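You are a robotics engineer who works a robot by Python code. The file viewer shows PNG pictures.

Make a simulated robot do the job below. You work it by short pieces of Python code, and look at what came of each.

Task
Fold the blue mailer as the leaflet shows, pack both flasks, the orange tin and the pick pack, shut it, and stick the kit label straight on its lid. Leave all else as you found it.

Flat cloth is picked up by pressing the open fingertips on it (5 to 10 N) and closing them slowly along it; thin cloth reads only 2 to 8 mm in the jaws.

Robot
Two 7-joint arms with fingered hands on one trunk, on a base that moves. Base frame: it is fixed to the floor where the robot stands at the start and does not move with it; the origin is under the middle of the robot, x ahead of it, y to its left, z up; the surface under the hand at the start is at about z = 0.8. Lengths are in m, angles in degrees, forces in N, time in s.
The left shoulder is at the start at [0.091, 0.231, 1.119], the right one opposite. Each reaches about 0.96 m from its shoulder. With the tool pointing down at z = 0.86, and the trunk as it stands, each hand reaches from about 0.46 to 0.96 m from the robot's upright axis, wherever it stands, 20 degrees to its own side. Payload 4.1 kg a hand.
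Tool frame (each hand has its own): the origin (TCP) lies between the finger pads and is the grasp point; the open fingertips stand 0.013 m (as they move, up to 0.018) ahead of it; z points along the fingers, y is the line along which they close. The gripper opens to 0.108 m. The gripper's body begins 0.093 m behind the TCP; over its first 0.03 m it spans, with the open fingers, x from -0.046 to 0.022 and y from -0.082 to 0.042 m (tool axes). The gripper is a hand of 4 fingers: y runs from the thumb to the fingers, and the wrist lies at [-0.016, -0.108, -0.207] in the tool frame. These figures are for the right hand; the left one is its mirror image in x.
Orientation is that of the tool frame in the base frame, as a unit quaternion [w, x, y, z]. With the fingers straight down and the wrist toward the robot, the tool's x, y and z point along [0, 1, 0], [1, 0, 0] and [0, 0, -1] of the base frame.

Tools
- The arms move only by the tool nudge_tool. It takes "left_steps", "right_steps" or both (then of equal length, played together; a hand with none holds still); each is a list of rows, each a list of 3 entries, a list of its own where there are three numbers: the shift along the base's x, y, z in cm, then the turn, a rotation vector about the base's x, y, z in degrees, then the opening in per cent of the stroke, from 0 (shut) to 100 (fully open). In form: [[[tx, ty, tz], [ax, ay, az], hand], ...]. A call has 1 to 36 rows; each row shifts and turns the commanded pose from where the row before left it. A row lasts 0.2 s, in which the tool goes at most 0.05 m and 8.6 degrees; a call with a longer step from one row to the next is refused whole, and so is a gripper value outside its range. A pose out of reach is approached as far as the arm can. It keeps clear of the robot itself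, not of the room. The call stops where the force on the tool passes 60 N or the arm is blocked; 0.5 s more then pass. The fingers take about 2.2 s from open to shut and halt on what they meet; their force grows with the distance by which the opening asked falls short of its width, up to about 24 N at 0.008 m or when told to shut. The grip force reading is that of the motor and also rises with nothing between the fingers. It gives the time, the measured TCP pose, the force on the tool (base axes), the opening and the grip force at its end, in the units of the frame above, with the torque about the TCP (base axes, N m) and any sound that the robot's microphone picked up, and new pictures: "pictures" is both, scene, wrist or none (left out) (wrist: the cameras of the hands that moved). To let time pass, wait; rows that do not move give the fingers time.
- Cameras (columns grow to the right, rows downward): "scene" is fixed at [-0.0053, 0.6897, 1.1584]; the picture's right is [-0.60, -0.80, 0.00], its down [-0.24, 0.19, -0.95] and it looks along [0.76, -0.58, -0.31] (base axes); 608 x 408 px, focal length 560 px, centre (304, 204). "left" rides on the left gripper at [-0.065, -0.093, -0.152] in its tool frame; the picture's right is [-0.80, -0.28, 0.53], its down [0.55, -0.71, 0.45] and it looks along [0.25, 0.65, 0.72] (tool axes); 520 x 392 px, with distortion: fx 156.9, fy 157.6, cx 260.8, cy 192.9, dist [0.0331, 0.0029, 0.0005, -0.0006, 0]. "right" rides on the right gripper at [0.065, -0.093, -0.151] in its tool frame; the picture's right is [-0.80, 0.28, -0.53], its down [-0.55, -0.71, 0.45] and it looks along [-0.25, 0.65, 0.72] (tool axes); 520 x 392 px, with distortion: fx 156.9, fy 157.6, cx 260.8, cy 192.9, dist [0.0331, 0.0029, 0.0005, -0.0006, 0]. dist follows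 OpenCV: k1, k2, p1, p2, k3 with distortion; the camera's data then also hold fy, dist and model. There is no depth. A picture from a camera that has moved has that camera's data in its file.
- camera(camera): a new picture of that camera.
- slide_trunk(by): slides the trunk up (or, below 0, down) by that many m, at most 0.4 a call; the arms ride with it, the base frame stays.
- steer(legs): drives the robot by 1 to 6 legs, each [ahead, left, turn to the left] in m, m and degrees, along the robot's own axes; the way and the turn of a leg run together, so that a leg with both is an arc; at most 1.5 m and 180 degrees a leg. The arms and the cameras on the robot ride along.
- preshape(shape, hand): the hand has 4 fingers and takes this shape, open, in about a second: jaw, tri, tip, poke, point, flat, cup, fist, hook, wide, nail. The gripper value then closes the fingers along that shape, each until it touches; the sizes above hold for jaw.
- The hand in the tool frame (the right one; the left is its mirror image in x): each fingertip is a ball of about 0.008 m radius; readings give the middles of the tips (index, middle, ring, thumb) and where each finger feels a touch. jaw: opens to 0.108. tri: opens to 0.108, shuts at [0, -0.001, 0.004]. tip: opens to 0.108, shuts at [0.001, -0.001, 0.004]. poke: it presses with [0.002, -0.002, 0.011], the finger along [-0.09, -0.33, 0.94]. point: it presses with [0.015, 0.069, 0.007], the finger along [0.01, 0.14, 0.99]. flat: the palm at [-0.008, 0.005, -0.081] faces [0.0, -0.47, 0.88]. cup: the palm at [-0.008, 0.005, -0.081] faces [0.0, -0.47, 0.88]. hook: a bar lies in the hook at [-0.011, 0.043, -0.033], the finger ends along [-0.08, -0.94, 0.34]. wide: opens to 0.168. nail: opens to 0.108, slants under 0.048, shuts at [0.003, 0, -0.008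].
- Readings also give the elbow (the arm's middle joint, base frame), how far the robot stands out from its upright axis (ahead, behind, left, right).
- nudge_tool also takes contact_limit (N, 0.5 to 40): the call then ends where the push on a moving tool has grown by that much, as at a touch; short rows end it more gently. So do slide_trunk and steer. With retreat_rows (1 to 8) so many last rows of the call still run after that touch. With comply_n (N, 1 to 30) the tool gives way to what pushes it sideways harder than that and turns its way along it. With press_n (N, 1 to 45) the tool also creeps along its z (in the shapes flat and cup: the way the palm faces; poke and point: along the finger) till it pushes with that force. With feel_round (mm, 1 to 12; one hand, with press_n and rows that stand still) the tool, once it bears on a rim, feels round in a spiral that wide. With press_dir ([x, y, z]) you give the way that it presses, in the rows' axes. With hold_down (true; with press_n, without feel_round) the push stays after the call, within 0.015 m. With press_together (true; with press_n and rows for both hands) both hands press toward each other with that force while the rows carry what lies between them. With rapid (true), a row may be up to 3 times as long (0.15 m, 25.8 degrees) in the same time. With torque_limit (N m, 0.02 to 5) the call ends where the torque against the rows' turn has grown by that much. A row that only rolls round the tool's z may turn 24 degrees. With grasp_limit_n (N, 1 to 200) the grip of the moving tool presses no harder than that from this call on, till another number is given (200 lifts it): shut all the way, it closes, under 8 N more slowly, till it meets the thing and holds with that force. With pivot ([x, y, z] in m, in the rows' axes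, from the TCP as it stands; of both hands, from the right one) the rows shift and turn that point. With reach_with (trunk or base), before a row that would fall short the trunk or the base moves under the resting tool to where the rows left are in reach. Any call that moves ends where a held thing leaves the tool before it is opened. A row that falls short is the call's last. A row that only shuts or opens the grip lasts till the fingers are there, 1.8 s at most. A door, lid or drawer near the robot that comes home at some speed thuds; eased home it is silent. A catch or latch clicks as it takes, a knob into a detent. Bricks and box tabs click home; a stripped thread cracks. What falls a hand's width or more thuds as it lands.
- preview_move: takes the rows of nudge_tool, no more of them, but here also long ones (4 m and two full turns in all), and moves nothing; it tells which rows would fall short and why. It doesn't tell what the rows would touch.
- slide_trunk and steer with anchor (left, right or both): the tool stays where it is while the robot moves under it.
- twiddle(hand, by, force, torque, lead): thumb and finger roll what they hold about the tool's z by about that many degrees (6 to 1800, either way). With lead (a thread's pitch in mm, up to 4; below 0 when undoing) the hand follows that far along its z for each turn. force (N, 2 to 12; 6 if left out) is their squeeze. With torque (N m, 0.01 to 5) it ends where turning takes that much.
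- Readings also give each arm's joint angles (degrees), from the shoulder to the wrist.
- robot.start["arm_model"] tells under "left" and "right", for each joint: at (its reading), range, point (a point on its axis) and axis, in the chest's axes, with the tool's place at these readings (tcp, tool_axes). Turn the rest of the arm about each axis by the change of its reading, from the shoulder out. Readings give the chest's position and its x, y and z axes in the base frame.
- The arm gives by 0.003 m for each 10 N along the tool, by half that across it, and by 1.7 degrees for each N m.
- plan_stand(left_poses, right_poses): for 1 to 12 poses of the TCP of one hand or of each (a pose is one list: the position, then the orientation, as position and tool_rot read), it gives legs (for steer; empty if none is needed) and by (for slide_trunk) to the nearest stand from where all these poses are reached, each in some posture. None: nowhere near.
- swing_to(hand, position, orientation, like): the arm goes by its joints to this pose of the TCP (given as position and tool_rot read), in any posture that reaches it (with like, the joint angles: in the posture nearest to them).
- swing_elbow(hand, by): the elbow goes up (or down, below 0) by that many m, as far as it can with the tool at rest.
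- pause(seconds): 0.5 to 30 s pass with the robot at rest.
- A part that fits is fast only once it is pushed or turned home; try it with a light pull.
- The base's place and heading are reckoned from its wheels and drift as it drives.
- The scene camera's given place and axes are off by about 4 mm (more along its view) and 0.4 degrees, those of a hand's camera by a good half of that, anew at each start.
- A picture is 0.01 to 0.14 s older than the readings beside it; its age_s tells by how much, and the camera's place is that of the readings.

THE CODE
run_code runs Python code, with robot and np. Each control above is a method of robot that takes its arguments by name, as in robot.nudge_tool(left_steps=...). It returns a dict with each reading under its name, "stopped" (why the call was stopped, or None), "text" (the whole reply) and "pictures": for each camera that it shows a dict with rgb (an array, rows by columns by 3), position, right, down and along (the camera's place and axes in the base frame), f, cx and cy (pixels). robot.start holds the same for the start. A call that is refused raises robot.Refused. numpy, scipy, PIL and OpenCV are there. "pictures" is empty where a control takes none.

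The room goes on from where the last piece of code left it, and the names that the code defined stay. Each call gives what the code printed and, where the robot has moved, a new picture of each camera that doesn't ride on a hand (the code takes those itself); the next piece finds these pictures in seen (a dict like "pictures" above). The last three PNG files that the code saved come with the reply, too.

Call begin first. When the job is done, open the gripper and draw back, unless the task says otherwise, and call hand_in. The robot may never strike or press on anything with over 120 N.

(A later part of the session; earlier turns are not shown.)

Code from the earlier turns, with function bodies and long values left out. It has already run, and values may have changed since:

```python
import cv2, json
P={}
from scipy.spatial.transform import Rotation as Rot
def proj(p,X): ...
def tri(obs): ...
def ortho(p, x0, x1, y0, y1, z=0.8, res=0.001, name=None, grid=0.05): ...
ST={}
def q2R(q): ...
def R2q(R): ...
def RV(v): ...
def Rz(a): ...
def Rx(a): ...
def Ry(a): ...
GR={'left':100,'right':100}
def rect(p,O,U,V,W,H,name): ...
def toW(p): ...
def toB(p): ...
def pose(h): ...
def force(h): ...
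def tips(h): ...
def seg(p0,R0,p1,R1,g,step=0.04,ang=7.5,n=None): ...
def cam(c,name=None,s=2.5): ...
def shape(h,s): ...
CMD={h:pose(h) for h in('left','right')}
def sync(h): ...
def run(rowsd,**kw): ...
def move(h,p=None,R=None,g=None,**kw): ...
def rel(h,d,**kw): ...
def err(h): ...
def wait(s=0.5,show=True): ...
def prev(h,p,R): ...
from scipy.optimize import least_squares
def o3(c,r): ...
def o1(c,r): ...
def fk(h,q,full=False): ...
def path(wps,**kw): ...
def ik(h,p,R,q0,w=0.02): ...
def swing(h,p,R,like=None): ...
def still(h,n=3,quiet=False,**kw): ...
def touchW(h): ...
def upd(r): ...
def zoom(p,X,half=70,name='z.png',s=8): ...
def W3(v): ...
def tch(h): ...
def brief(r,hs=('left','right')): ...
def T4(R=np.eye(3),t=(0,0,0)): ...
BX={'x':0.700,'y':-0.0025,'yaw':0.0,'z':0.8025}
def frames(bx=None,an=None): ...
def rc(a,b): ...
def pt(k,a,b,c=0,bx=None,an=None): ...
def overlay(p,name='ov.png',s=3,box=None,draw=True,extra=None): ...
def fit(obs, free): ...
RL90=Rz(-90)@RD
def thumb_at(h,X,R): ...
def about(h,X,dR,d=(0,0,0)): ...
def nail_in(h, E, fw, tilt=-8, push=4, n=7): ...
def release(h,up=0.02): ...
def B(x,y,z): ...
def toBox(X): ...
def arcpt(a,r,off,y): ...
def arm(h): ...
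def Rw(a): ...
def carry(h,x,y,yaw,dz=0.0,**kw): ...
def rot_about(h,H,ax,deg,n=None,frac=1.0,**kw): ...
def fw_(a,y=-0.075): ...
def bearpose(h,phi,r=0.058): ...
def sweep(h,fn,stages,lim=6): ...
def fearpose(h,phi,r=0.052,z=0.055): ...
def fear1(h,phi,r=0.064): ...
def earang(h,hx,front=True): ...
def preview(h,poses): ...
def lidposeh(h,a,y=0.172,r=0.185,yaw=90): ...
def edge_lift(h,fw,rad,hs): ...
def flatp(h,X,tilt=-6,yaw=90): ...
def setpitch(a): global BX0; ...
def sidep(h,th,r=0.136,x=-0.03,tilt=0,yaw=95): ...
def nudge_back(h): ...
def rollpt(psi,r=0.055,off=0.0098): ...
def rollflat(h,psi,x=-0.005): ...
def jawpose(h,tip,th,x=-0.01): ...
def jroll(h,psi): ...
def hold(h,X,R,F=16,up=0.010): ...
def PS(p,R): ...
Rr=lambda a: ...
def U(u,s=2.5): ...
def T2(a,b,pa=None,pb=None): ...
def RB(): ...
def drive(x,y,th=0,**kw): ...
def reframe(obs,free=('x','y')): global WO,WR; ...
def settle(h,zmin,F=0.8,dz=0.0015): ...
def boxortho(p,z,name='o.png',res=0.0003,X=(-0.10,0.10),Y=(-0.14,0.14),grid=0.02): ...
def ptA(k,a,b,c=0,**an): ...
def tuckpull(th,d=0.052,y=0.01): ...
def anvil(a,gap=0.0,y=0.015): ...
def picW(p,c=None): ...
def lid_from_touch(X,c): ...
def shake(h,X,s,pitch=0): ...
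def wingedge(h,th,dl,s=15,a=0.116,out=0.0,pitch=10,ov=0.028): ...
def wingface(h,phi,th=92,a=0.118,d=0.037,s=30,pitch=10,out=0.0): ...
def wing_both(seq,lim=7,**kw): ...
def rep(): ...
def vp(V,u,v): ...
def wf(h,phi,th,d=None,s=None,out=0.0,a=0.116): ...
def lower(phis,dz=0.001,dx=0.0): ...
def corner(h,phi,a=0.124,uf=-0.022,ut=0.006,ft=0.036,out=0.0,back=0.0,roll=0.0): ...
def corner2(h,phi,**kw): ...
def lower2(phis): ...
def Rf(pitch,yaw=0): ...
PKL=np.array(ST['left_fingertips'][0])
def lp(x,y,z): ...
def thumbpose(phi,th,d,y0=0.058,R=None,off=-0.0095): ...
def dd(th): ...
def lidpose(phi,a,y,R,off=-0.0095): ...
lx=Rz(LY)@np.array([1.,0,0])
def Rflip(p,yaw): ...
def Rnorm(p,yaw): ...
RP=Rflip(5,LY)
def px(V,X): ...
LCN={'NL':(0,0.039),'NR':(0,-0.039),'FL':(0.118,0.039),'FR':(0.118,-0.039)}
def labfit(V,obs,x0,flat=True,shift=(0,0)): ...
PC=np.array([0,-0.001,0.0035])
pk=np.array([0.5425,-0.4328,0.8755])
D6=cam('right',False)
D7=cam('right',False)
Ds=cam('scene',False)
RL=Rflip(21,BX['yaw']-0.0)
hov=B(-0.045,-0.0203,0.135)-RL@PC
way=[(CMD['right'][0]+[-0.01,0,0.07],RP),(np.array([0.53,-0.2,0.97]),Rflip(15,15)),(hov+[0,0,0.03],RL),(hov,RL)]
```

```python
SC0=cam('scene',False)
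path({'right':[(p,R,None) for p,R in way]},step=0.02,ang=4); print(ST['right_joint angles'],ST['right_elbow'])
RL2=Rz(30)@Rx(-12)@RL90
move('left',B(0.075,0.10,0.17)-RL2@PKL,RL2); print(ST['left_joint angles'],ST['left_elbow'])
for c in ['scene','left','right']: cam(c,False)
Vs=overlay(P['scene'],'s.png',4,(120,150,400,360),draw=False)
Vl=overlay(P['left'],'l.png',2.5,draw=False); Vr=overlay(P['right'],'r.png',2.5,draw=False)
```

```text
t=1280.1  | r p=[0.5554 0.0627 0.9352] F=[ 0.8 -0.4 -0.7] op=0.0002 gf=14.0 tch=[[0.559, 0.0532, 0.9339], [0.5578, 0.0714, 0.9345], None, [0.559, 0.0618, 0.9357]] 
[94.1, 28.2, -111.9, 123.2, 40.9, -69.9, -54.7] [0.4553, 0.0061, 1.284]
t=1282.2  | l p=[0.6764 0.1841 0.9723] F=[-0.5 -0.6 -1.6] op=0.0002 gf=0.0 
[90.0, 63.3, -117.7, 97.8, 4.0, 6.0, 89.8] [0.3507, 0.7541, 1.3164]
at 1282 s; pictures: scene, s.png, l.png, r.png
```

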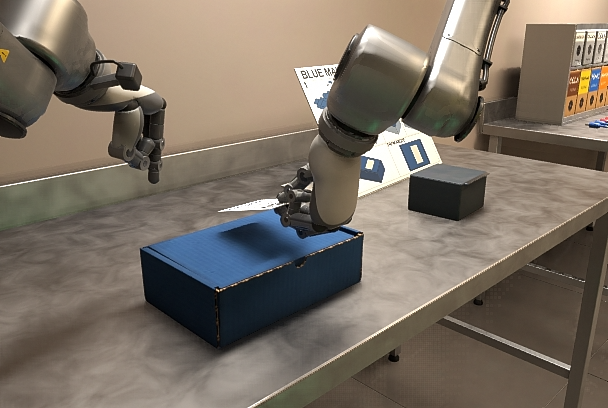

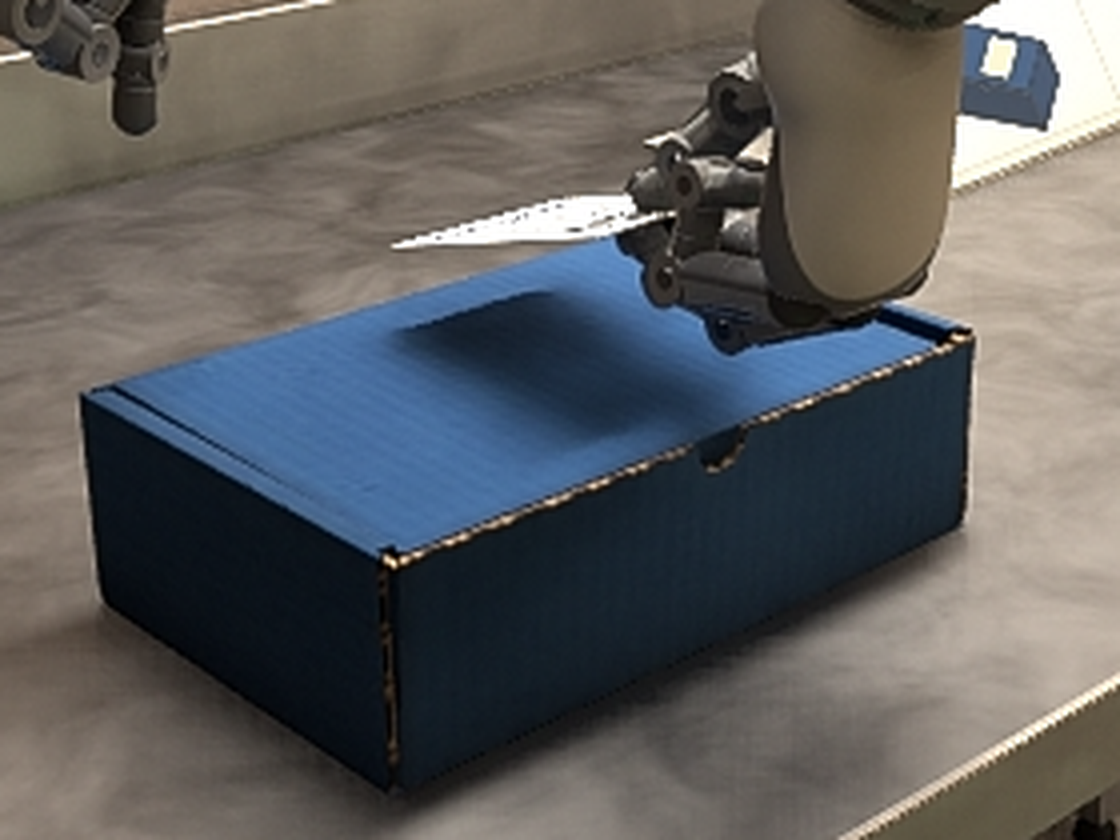

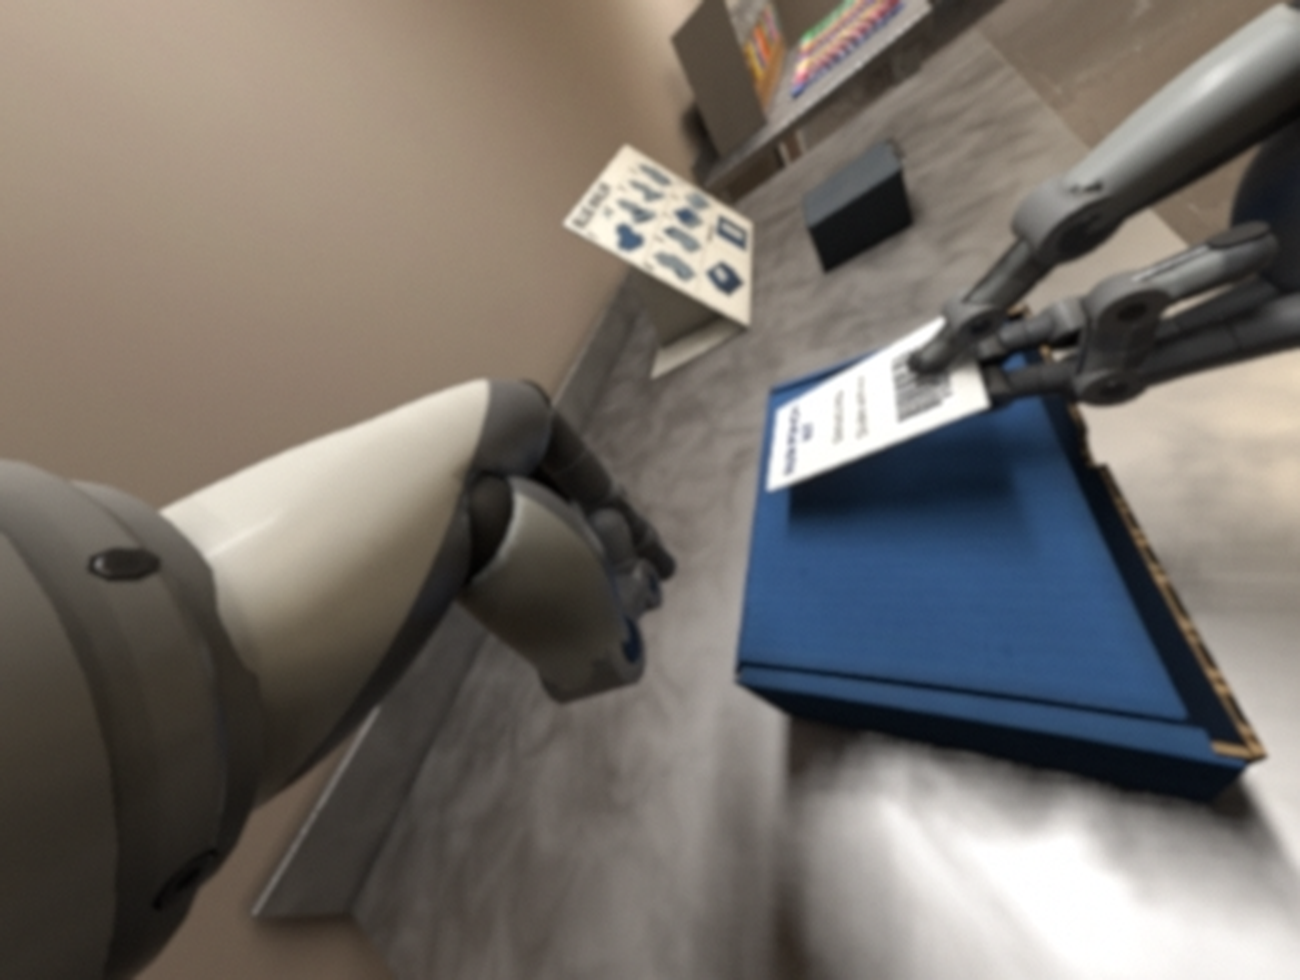

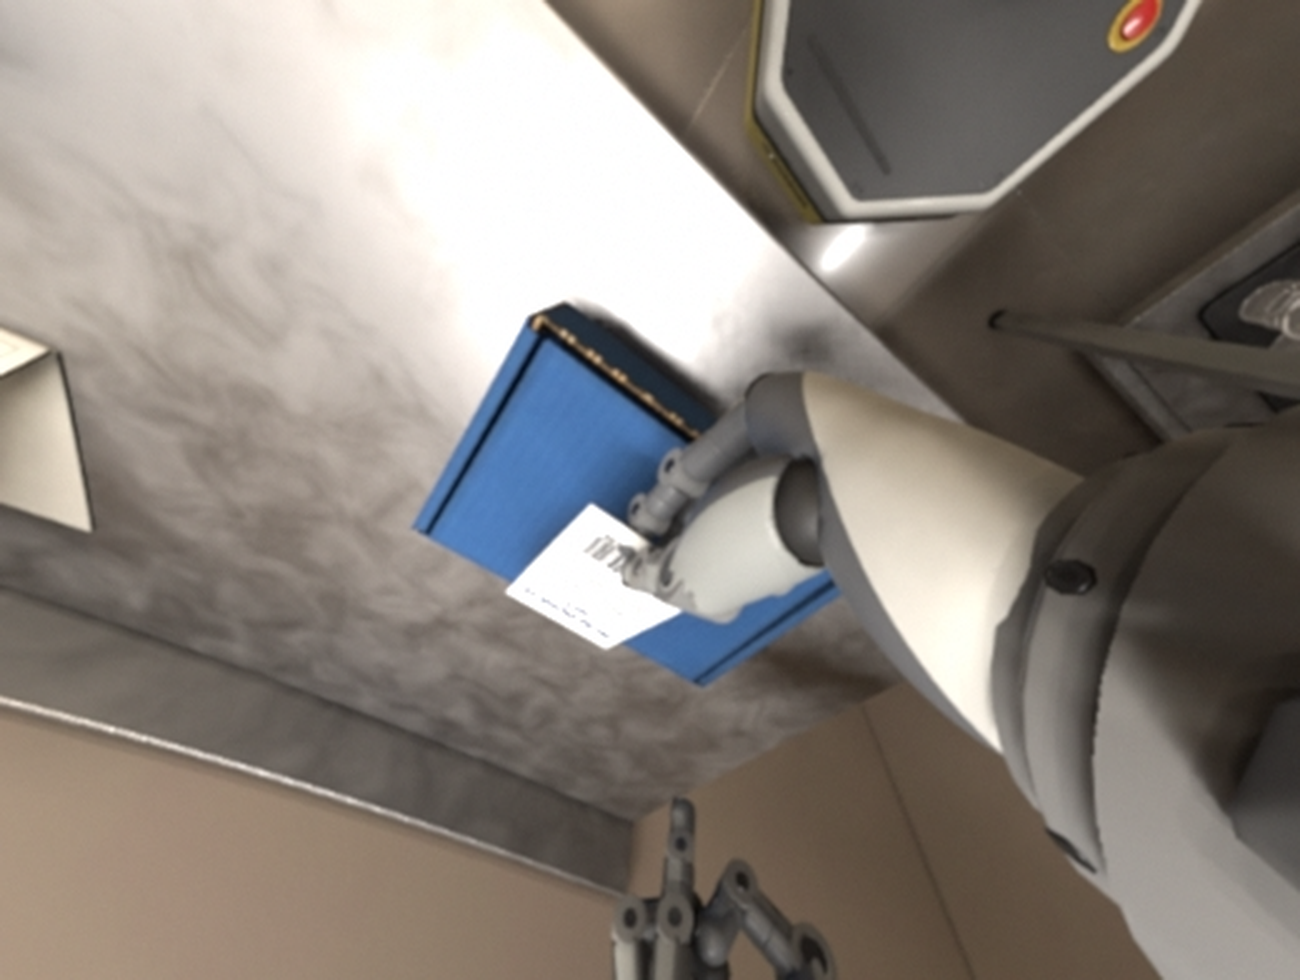

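```python
BP={'bl':(0.0835,0.127,0.079),'br':(0.0835,-0.127,0.079),'fl':(-0.0865,0.126,0.0778),'fr':(-0.0865,-0.126,0.0778),'BL':(0.0825,0.127,-0.001),'FLb':(-0.0825,0.126,-0.001),'FRb':(-0.0825,-0.126,-0.001),'notch':(-0.0845,0,0.066)}
def labX(l,k): return B(*(l[:3]+Rz(l[3])@Ry(l[4])@Rx(l[5])@np.array([LCN[k][0]-0.118,LCN[k][1],0])))
def bundle(views,l0,pri=(0.004,0.4)):
    n=len(views)
    def f(x):
        l=x[:6]; bx=x[6:9]; o=[]; pr=[]
        c=B(0,0,0)
        for i,(V,ob) in enumerate(views):
            t=x[9+6*i:12+6*i]; rv=x[12+6*i:15+6*i]; p=dict(V['p']); Rr_=RV(rv); p['position']=p['position']+t
            for k in('right','down','along'): p[k]=Rr_@p[k]
            VV=dict(V); VV['p']=p
            for k,uv in ob.items():
                X=labX(l,k) if k in LCN else B(*BP[k]); X=c+Rz(bx[2])@(X-c)+[bx[0],bx[1],0]
                o+=list((px(VV,X)[0]-np.array(uv))/V['s']/0.7)
            pr+=list(t/pri[0])+list(rv/pri[1])
        return np.r_[o,pr]
    x0=np.r_[l0,np.zeros(3+6*n)]; sc=np.r_[[.001]*3,[1]*3,.001,.001,1,np.tile([.001]*3+[1]*3,n)]
    s=least_squares(f,x0,x_scale=sc); x=s.x; sd=np.sqrt(np.diag(np.linalg.inv(s.jac.T@s.jac)))
    print('label far-edge centre (box)',x[:3].round(4),'yaw,pitch,roll',x[3:6].round(2),'sd',sd[:3].round(4),sd[3:6].round(2)); print('box shift',x[6:9].round(4))
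    i=0
    for j,(V,ob) in enumerate(views):
        print({k:tuple(float(v) for v in (s.fun[i+2*m:i+2*m+2]*0.7).round(1)) for m,k in enumerate(ob)},x[9+6*j:15+6*j].round(4)); i+=2*len(ob)
    return x
xs=bundle([(Vl,{'FL':(767,490),'FR':(778,404),'NL':(991,405),'NR':(943,314),'bl':(736,680),'br':(771,387),'fl':(1266,757),'fr':(1027,306),'FLb':(1212,800),'BL':(785,715)}),
 (Vr,{'NR':(589,504),'FR':(506,593),'FL':(607,649),'br':(412,527),'bl':(703,686),'fr':(531,316),'FRb':(565,302)}),
 (Vs,{'FL':(390,248),'bl':(80,395),'fl':(393,563),'fr':(975,337),'BL':(103,603),'FLb':(393,795),'FRb':(965,525),'notch':(719,466)})],np.array([0.057,-0.02,0.106,0,16,0]))
```

```text
label far-edge centre (box) [ 0.0629 -0.0189  0.1072] yaw,pitch,roll [ 0.81 14.25 -0.45] sd [0.0005 0.0007 0.0008] [0.4  0.51 0.7 ]
box shift [ 0.     -0.0033 -0.1652]
{'FL': (-0.6, 1.2), 'FR': (-1.8, 3.3), 'NL': (-1.4, 0.2), 'NR': (4.6, -2.2), 'bl': (-0.8, -1.3), 'br': (0.6, 0.9), 'fl': (0.7, -0.1), 'fr': (-1.6, -1.6), 'FLb': (-2.1, 0.4), 'BL': (2.7, 0.7)} [ 0.0027  0.003  -0.0018 -0.7927 -0.5489 -0.2348]
{'NR': (-1.5, -0.6), 'FR': (-1.3, 0.8), 'FL': (-0.4, -0.9), 'br': (0.5, 1.7), 'bl': (0.1, 0.0), 'fr': (0.9, -0.5), 'FRb': (1.8, 0.1)} [ 0.0027 -0.0034  0.0034  0.8279 -0.3537 -0.3971]
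{'FL': (-1.6, 0.1), 'bl': (0.6, -1.9), 'fl': (0.1, -0.7), 'fr': (0.8, -1.2), 'BL': (0.4, 0.9), 'FLb': (1.1, 1.5), 'FRb': (-0.8, 1.6), 'notch': (-0.7, -0.3)} [-0.0054  0.0004  0.0036 -0.0427  0.0974  0.2204]
at 1282 s; pictures: none, as the robot has not moved
```

```python
BX['y']-=0.002
p,R=CMD['right']; FE=R.T@(B(0.062,-0.0195,0.106)-p); print(FE)   # far-edge centre in tool frame
RL=Rflip(25,BX['yaw']-0.6)
def fe(x,y,z,R=None):
    R=RL if R is None else R
    return B(x,y,z)-R@FE
RL2=Rz(15)@Rx(-12)@RL90
path({'right':[(fe(0.060,-0.0203,0.100),RL,None),(fe(0.060,-0.0203,0.087),RL,None)]},step=0.004,ang=2)
move('left',B(0.085,0.06,0.15)-RL2@PKL,RL2); still('left',2,quiet=True)
for c in ['scene','left','right']: cam(c,False)
Vs=overlay(P['scene'],'s.png',5,(130,180,380,360),draw=False)
Vl=overlay(P['left'],'l.png',5,(270,110,510,350),draw=False); Vr=overlay(P['right'],'r.png',6,(150,120,350,300),draw=False)
```

```text
[ 0.0012 -0.0123  0.1138]
t=1284.1  | r p=[0.5549 0.0636 0.9224] F=[-0.1 -0.4  0.2] op=0.0002 gf=13.8 tch=[[0.5592, 0.0536, 0.9213], [0.5587, 0.0728, 0.9224], None, [0.5581, 0.0632, 0.9214]] 
t=1285.7  | l p=[0.6854 0.1434 0.9511] F=[-0.2  0.6 -1. ] op=0.0002 gf=0.1
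at 1287 s; pictures: scene, s.png, l.png, r.png
```

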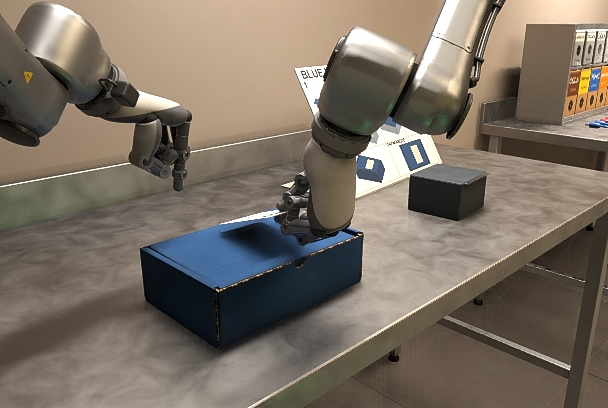

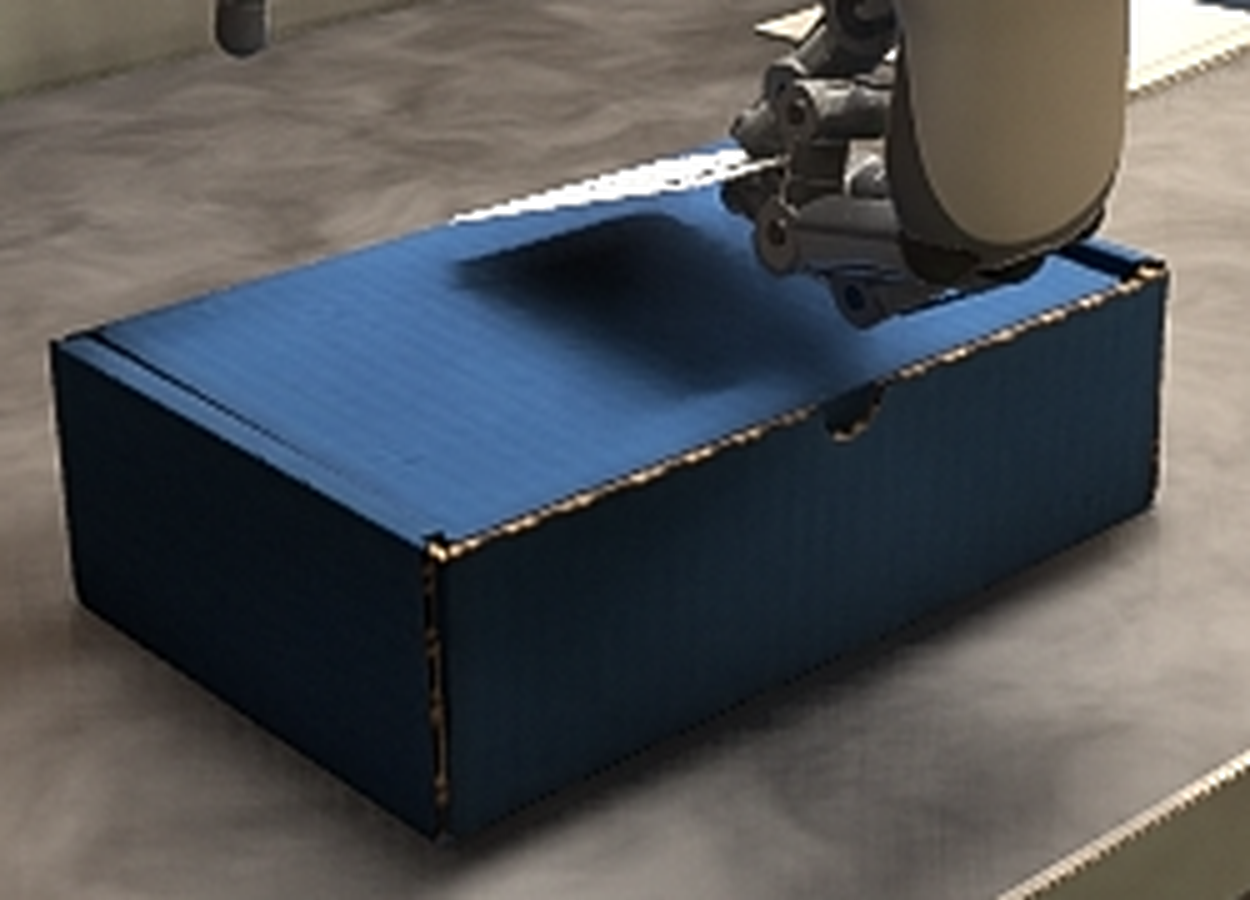

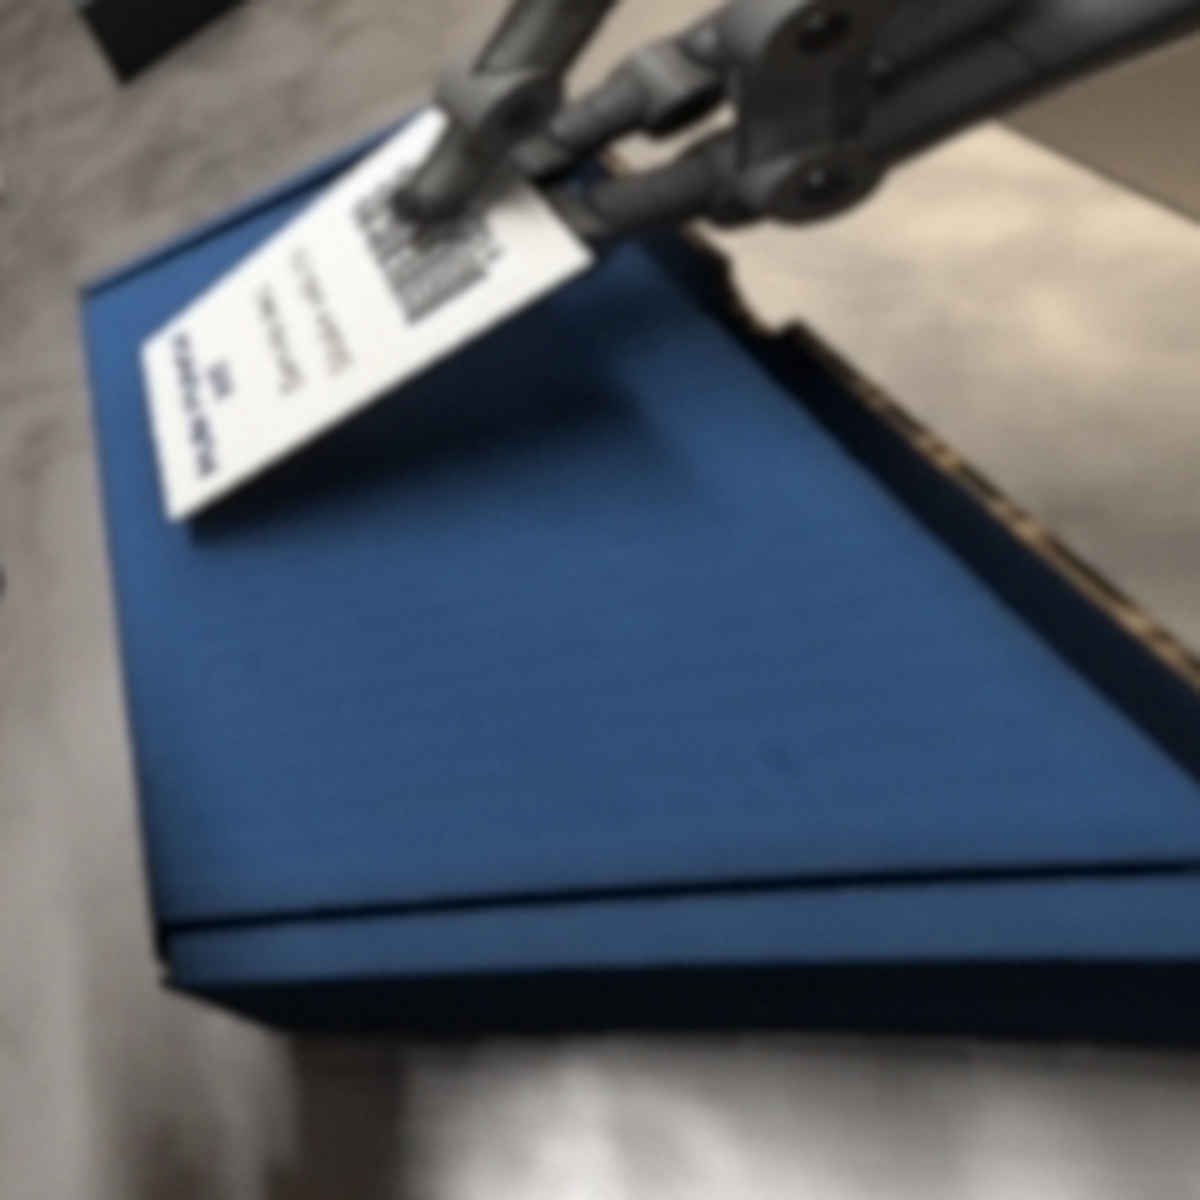

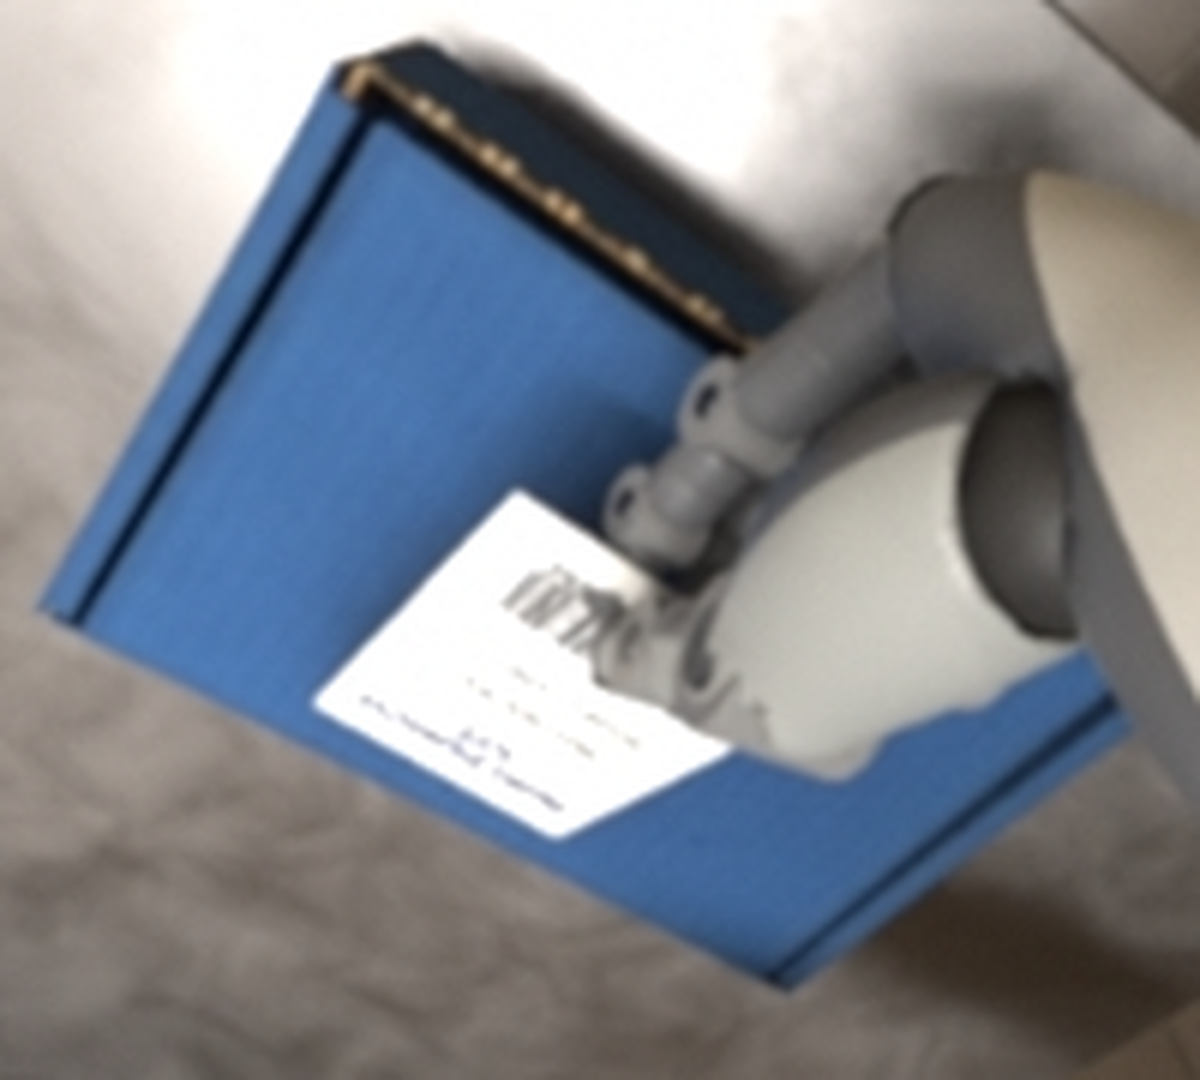

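```python
obsL={'FL':(170,523),'FR':(140,348),'NL':(597,258),'NR':(431,106),'bl':(160,982),'br':(78,292),'notch':(772,335)}
obsR={'NR':(517,487),'FR':(311,704),'FL':(555,842),'br':(38,608),'bl':(790,993),'fr':(338,62),'FRb':(420,38)}
obsS={'FL':(445,224),'bl':(50,343),'fl':(440,552),'fr':(1166,268),'BL':(80,603),'FLb':(441,843),'FRb':(1155,505),'notch':(848,436)}
xs=bundle([(Vl,obsL),(Vr,obsR),(Vs,obsS)],np.array([0.06,-0.02,0.087,0,18,0]))
xs=bundle([(Vr,obsR)],np.array([0.06,-0.02,0.087,0,18,0]))
xs=bundle([(Vl,obsL)],np.array([0.06,-0.02,0.087,0,18,0]))
im=boxortho(P['right'],0.0805,'o1.png',res=0.0003); im=boxortho(P['left'],0.0805,'o2.png',res=0.0003)
```

```text
label far-edge centre (box) [ 0.06   -0.0196  0.0886] yaw,pitch,roll [ 0.13 19.35  0.91] sd [0.0006 0.0007 0.0008] [0.43 0.53 0.71]
box shift [-0.0012  0.0001 -0.2871]
{'FL': (-0.5, 1.1), 'FR': (0.1, 1.8), 'NL': (-0.5, 0.6), 'NR': (3.7, -1.8), 'bl': (-0.1, 0.7), 'br': (1.3, -0.5), 'notch': (-2.9, -1.6)} [ 0.0036 -0.0003 -0.0017 -0.3389 -0.1741  0.0864]
{'NR': (-2.4, 0.1), 'FR': (-0.7, 0.4), 'FL': (-0.2, -0.9), 'br': (-0.0, 1.7), 'bl': (0.2, -0.3), 'fr': (1.4, -0.9), 'FRb': (2.2, 0.2)} [ 0.0036 -0.0021  0.004   0.7505 -0.0901 -0.5539]
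{'FL': (-1.3, -0.5), 'bl': (0.5, -1.6), 'fl': (0.0, -0.4), 'fr': (1.0, -0.8), 'BL': (0.3, 1.1), 'FLb': (1.0, 1.6), 'FRb': (-0.7, 1.6), 'notch': (-0.9, -1.1)} [-0.0072  0.0025  0.0041  0.0542  0.0424  0.1403]
label far-edge centre (box) [ 0.0572 -0.0177  0.0914] yaw,pitch,roll [-1.31 19.18  1.27] sd [0.0046 0.0016 0.0042] [0.63 1.36 1.27]
box shift [-0.0037 -0.0005  0.6708]
{'NR': (0.0, -0.0), 'FR': (-0.0, -0.0), 'FL': (-0.0, -0.0), 'br': (-0.1, 1.0), 'bl': (-0.4, -0.4), 'fr': (-0.6, -0.9), 'FRb': (1.2, 0.6)} [ 0.      0.      0.0057  0.0562 -0.2586 -0.    ]
label far-edge centre (box) [ 0.0622 -0.0247  0.0863] yaw,pitch,roll [ 3.25 16.79 -0.91] sd [0.0007 0.0017 0.0019] [0.75 0.99 1.11]
box shift [-0.0072  0.0023 -0.9353]
{'FL': (0.9, -0.5), 'FR': (-1.5, 1.1), 'NL': (-0.7, 0.1), 'NR': (1.2, -0.4), 'bl': (-0.0, 0.9), 'br': (2.0, -1.1), 'notch': (-1.0, -0.5)} [-0.     -0.     -0.0003 -0.0714  0.1791  0.    ]
at 1287 s; pictures: o1.png, o2.png
```

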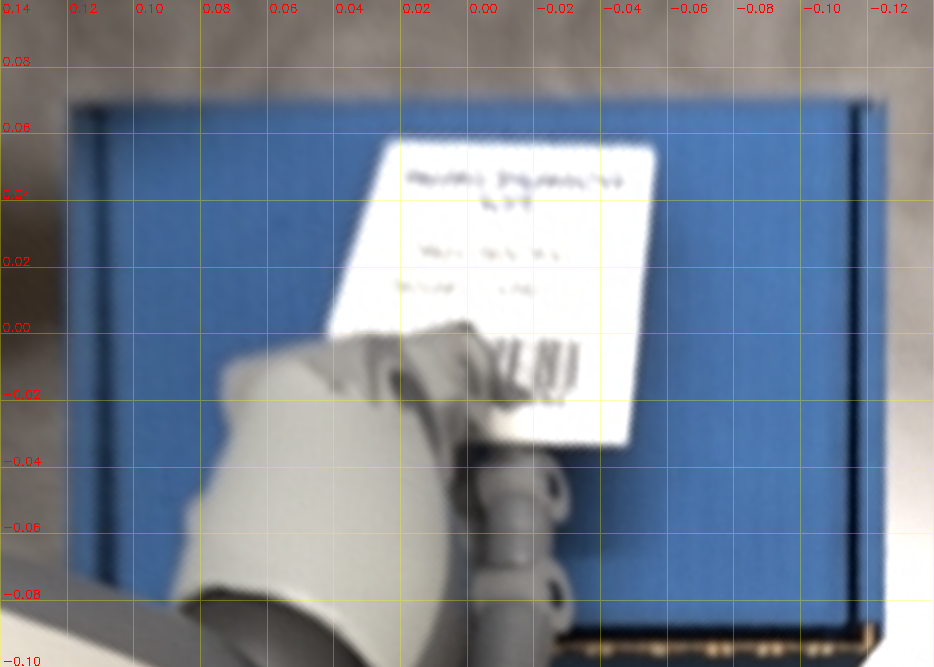

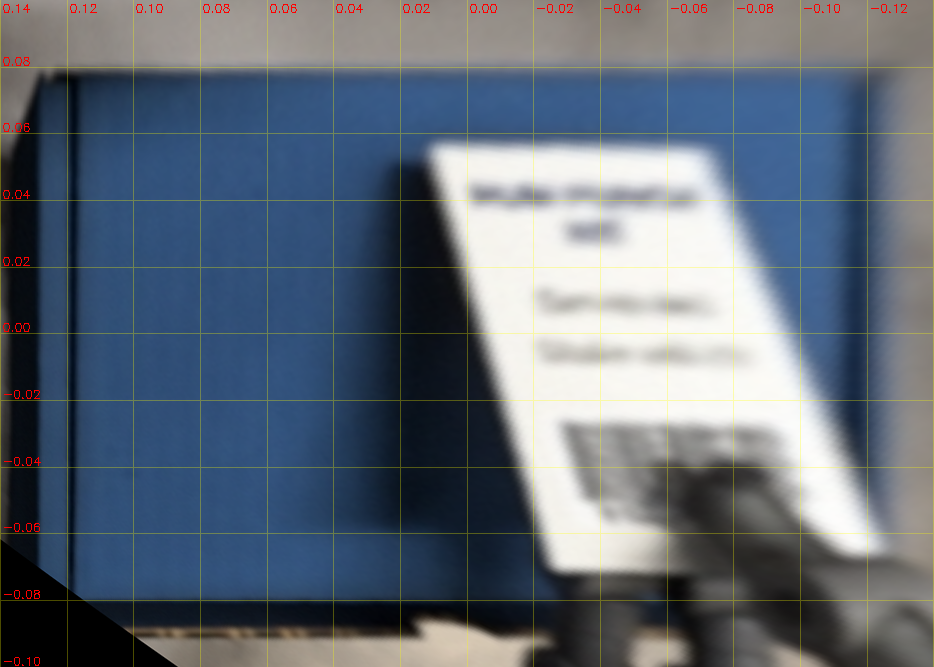

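```python
RL=Rflip(25,BX['yaw']+0.3)
move('right',fe(0.0612,-0.0206,0.0805),RL,step=0.002,ang=0.5); still('right',2)
for c in ['scene','left','right']: cam(c,False)
Vs=overlay(P['scene'],'s.png',7,(200,180,380,290),draw=False)
im=boxortho(P['right'],0.0805,'o1.png',res=0.0003); im=boxortho(P['left'],0.0805,'o2.png',res=0.0003)
```

```text
t=1288.8  | r p=[0.5567 0.061  0.9173] F=[ 0.6  0.1 -0.1] op=0.0002 gf=14.2 tch=[[0.5598, 0.0515, 0.9167], [0.5596, 0.07, 0.9167], None, [0.5612, 0.0603, 0.9178]] 
t=1289.7  | r p=[0.5566 0.061  0.9174] F=[-0.2  0.  -0. ] op=0.0002 gf=13.9 tch=[[0.5597, 0.0516, 0.9174], [0.5594, 0.0699, 0.9172], None, [0.5602, 0.0606, 0.9165]]
at 1290 s; pictures: scene, s.png, o1.png, o2.png
```

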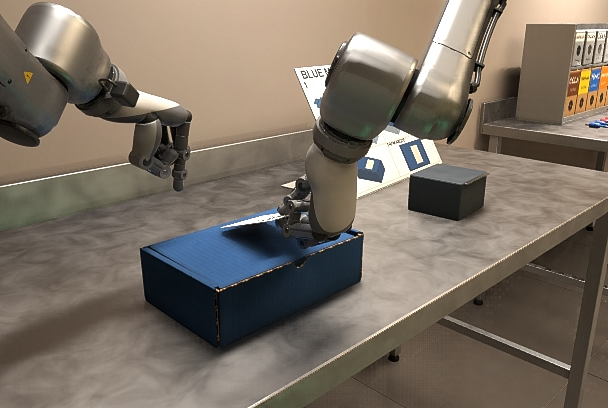

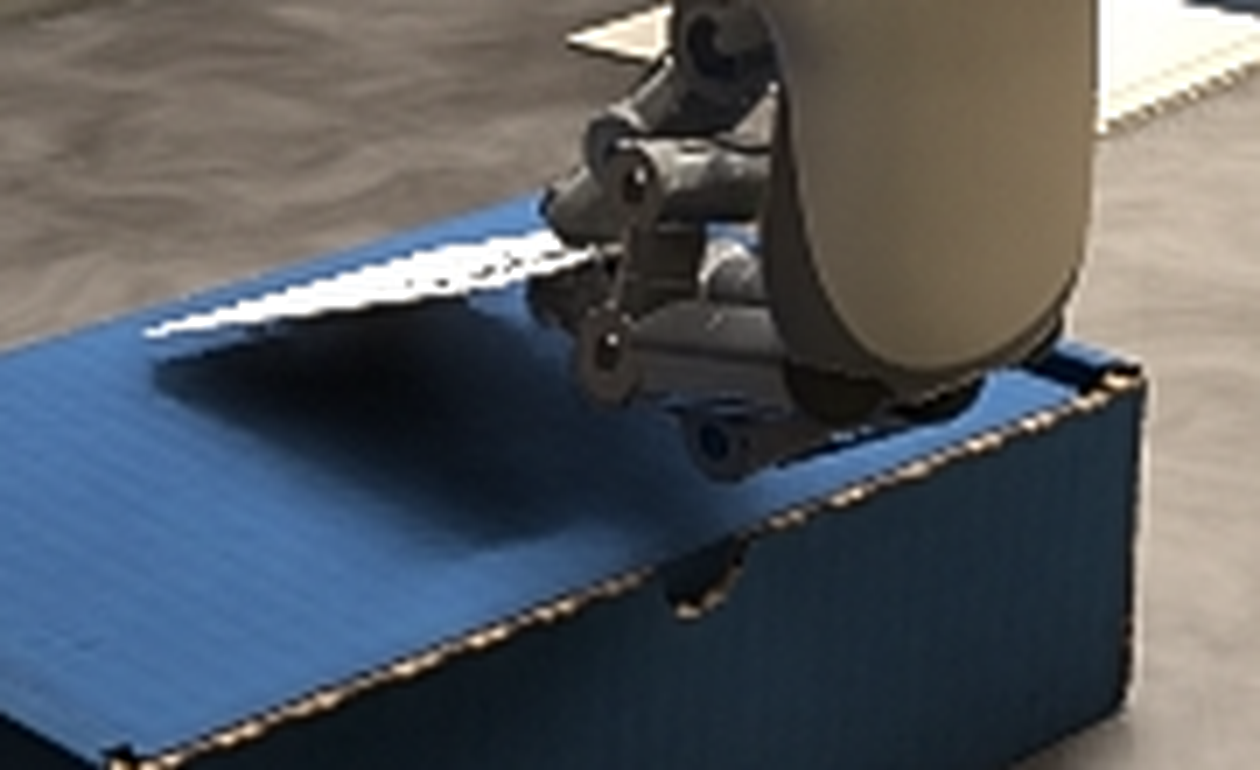

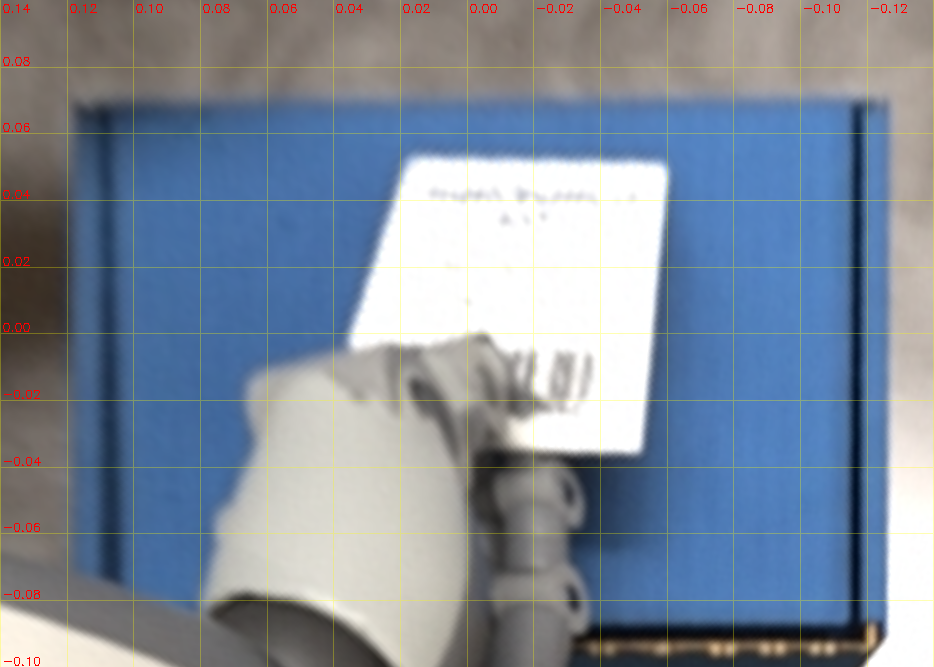

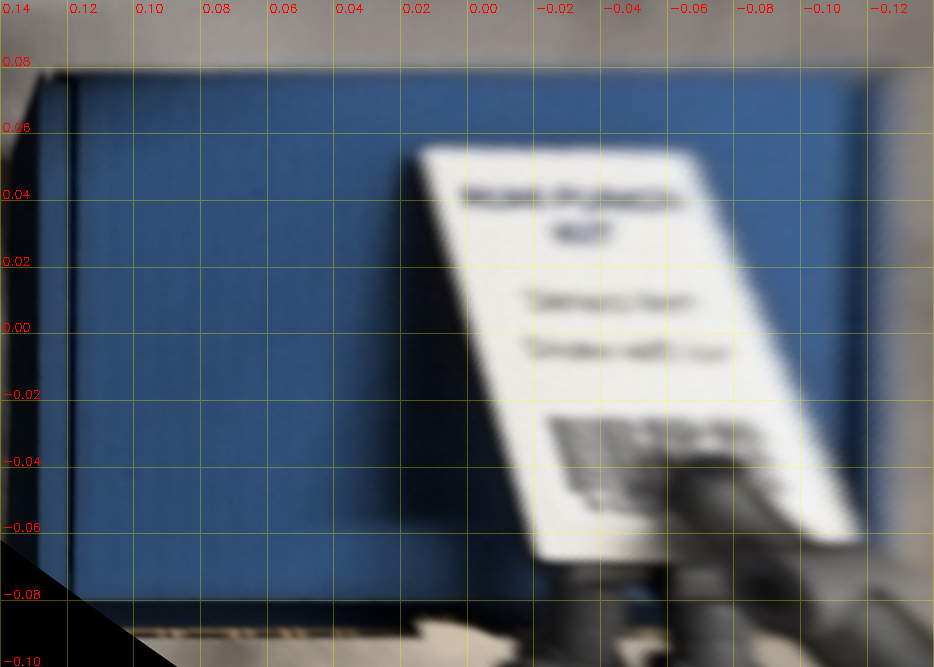

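```python
def edge(im,c0,c1,r0,r1,ch,sign,horiz=True):
    a=im.astype(float); g=ch(a)
    if not horiz: g=g.T
    g=cv2.GaussianBlur(g,(0,0),1.5); d=sign*np.gradient(g,axis=0)[r0:r1,c0:c1]
    d=np.clip(d-0.5*d.max(0),0,None); r=(d*np.arange(r0,r1)[:,None]).sum(0)/d.sum(0); cs=np.arange(c0,c1)
    k=np.polyfit(cs,r,1); return round(-np.degrees(np.arctan(k[0])),2),round(np.polyval(k,cs.mean()),1)
red=lambda a:a[...,0]; blu=lambda a:a[...,2]-a[...,0]
def meas():
    out={}
    for c,(c0,c1) in (('right',(430,645)),('left',(445,670))):
        im=boxortho(P[c],0.0805,None,res=0.0003,grid=0)
        e=edge(im,c0,c1,125,185,red,1); b=edge(im,150,800,50,120,blu,1); b2=edge(im,c0,c1,50,120,blu,1)
        print(c,'label far',e,'box back',b,b2,'gap mm',round((e[1]-b2[1])*0.3,1))
    R=pose('right')[1]; print('hand err',np.degrees(Rot.from_matrix(R@CMD['right'][1].T).as_rotvec()).round(2),(pose('right')[0]-CMD['right'][0]).round(4))
meas()
```

```text
right label far (np.float64(-1.21), np.float64(159.4)) box back (np.float64(0.37), np.float64(100.6)) (np.float64(0.23), np.float64(100.1)) gap mm 17.8
left label far (np.float64(-0.72), np.float64(148.8)) box back (np.float64(0.28), np.float64(71.3)) (np.float64(-0.05), np.float64(71.1)) gap mm 23.3
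hand err [ 0.13  0.18 -0.33] [ 0.0015 -0.0002 -0.0001]
at 1290 s; pictures: none, as the robot has not moved
```

```python
RL=Rx(-0.5)@Rflip(25,BX['yaw']+1.2)
move('right',fe(0.0632,-0.0203,0.0775),RL,step=0.001,ang=0.3); still('right',2)
for c in ['scene','left','right']: cam(c,False)
meas()
Vs=overlay(P['scene'],'s.png',7,(200,180,380,290),draw=False)
im=boxortho(P['right'],0.0805,'o1.png',res=0.0003); im=boxortho(P['left'],0.0805,'o2.png',res=0.0003)
```

```text
t=1291.2  | r p=[0.5559 0.0576 0.9155] F=[ 0.2  0.1 -0.5] op=0.0002 gf=13.9 tch=[[0.559, 0.0481, 0.9145], [0.5593, 0.0665, 0.9149], None, [0.5595, 0.0566, 0.9152]] 
t=1292.1  | r p=[0.5576 0.0589 0.914 ] F=[-0.1 -0.2 -0. ] op=0.0002 gf=13.9 tch=[[0.5603, 0.0496, 0.9148], [0.5607, 0.0673, 0.9127], None, [0.5611, 0.0582, 0.9133]] 
right label far (np.float64(0.31), np.float64(165.3)) box back (np.float64(0.33), np.float64(103.6)) (np.float64(0.31), np.float64(103.2)) gap mm 18.6
left label far (np.float64(0.38), np.float64(144.7)) box back (np.float64(0.27), np.float64(71.4)) (np.float64(-0.02), np.float64(71.0)) gap mm 22.1
hand err [ 0.2  -0.09 -0.15] [ 0.0005 -0.0012 -0.0005]
at 1292 s; pictures: scene, s.png, o1.png, o2.png
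```

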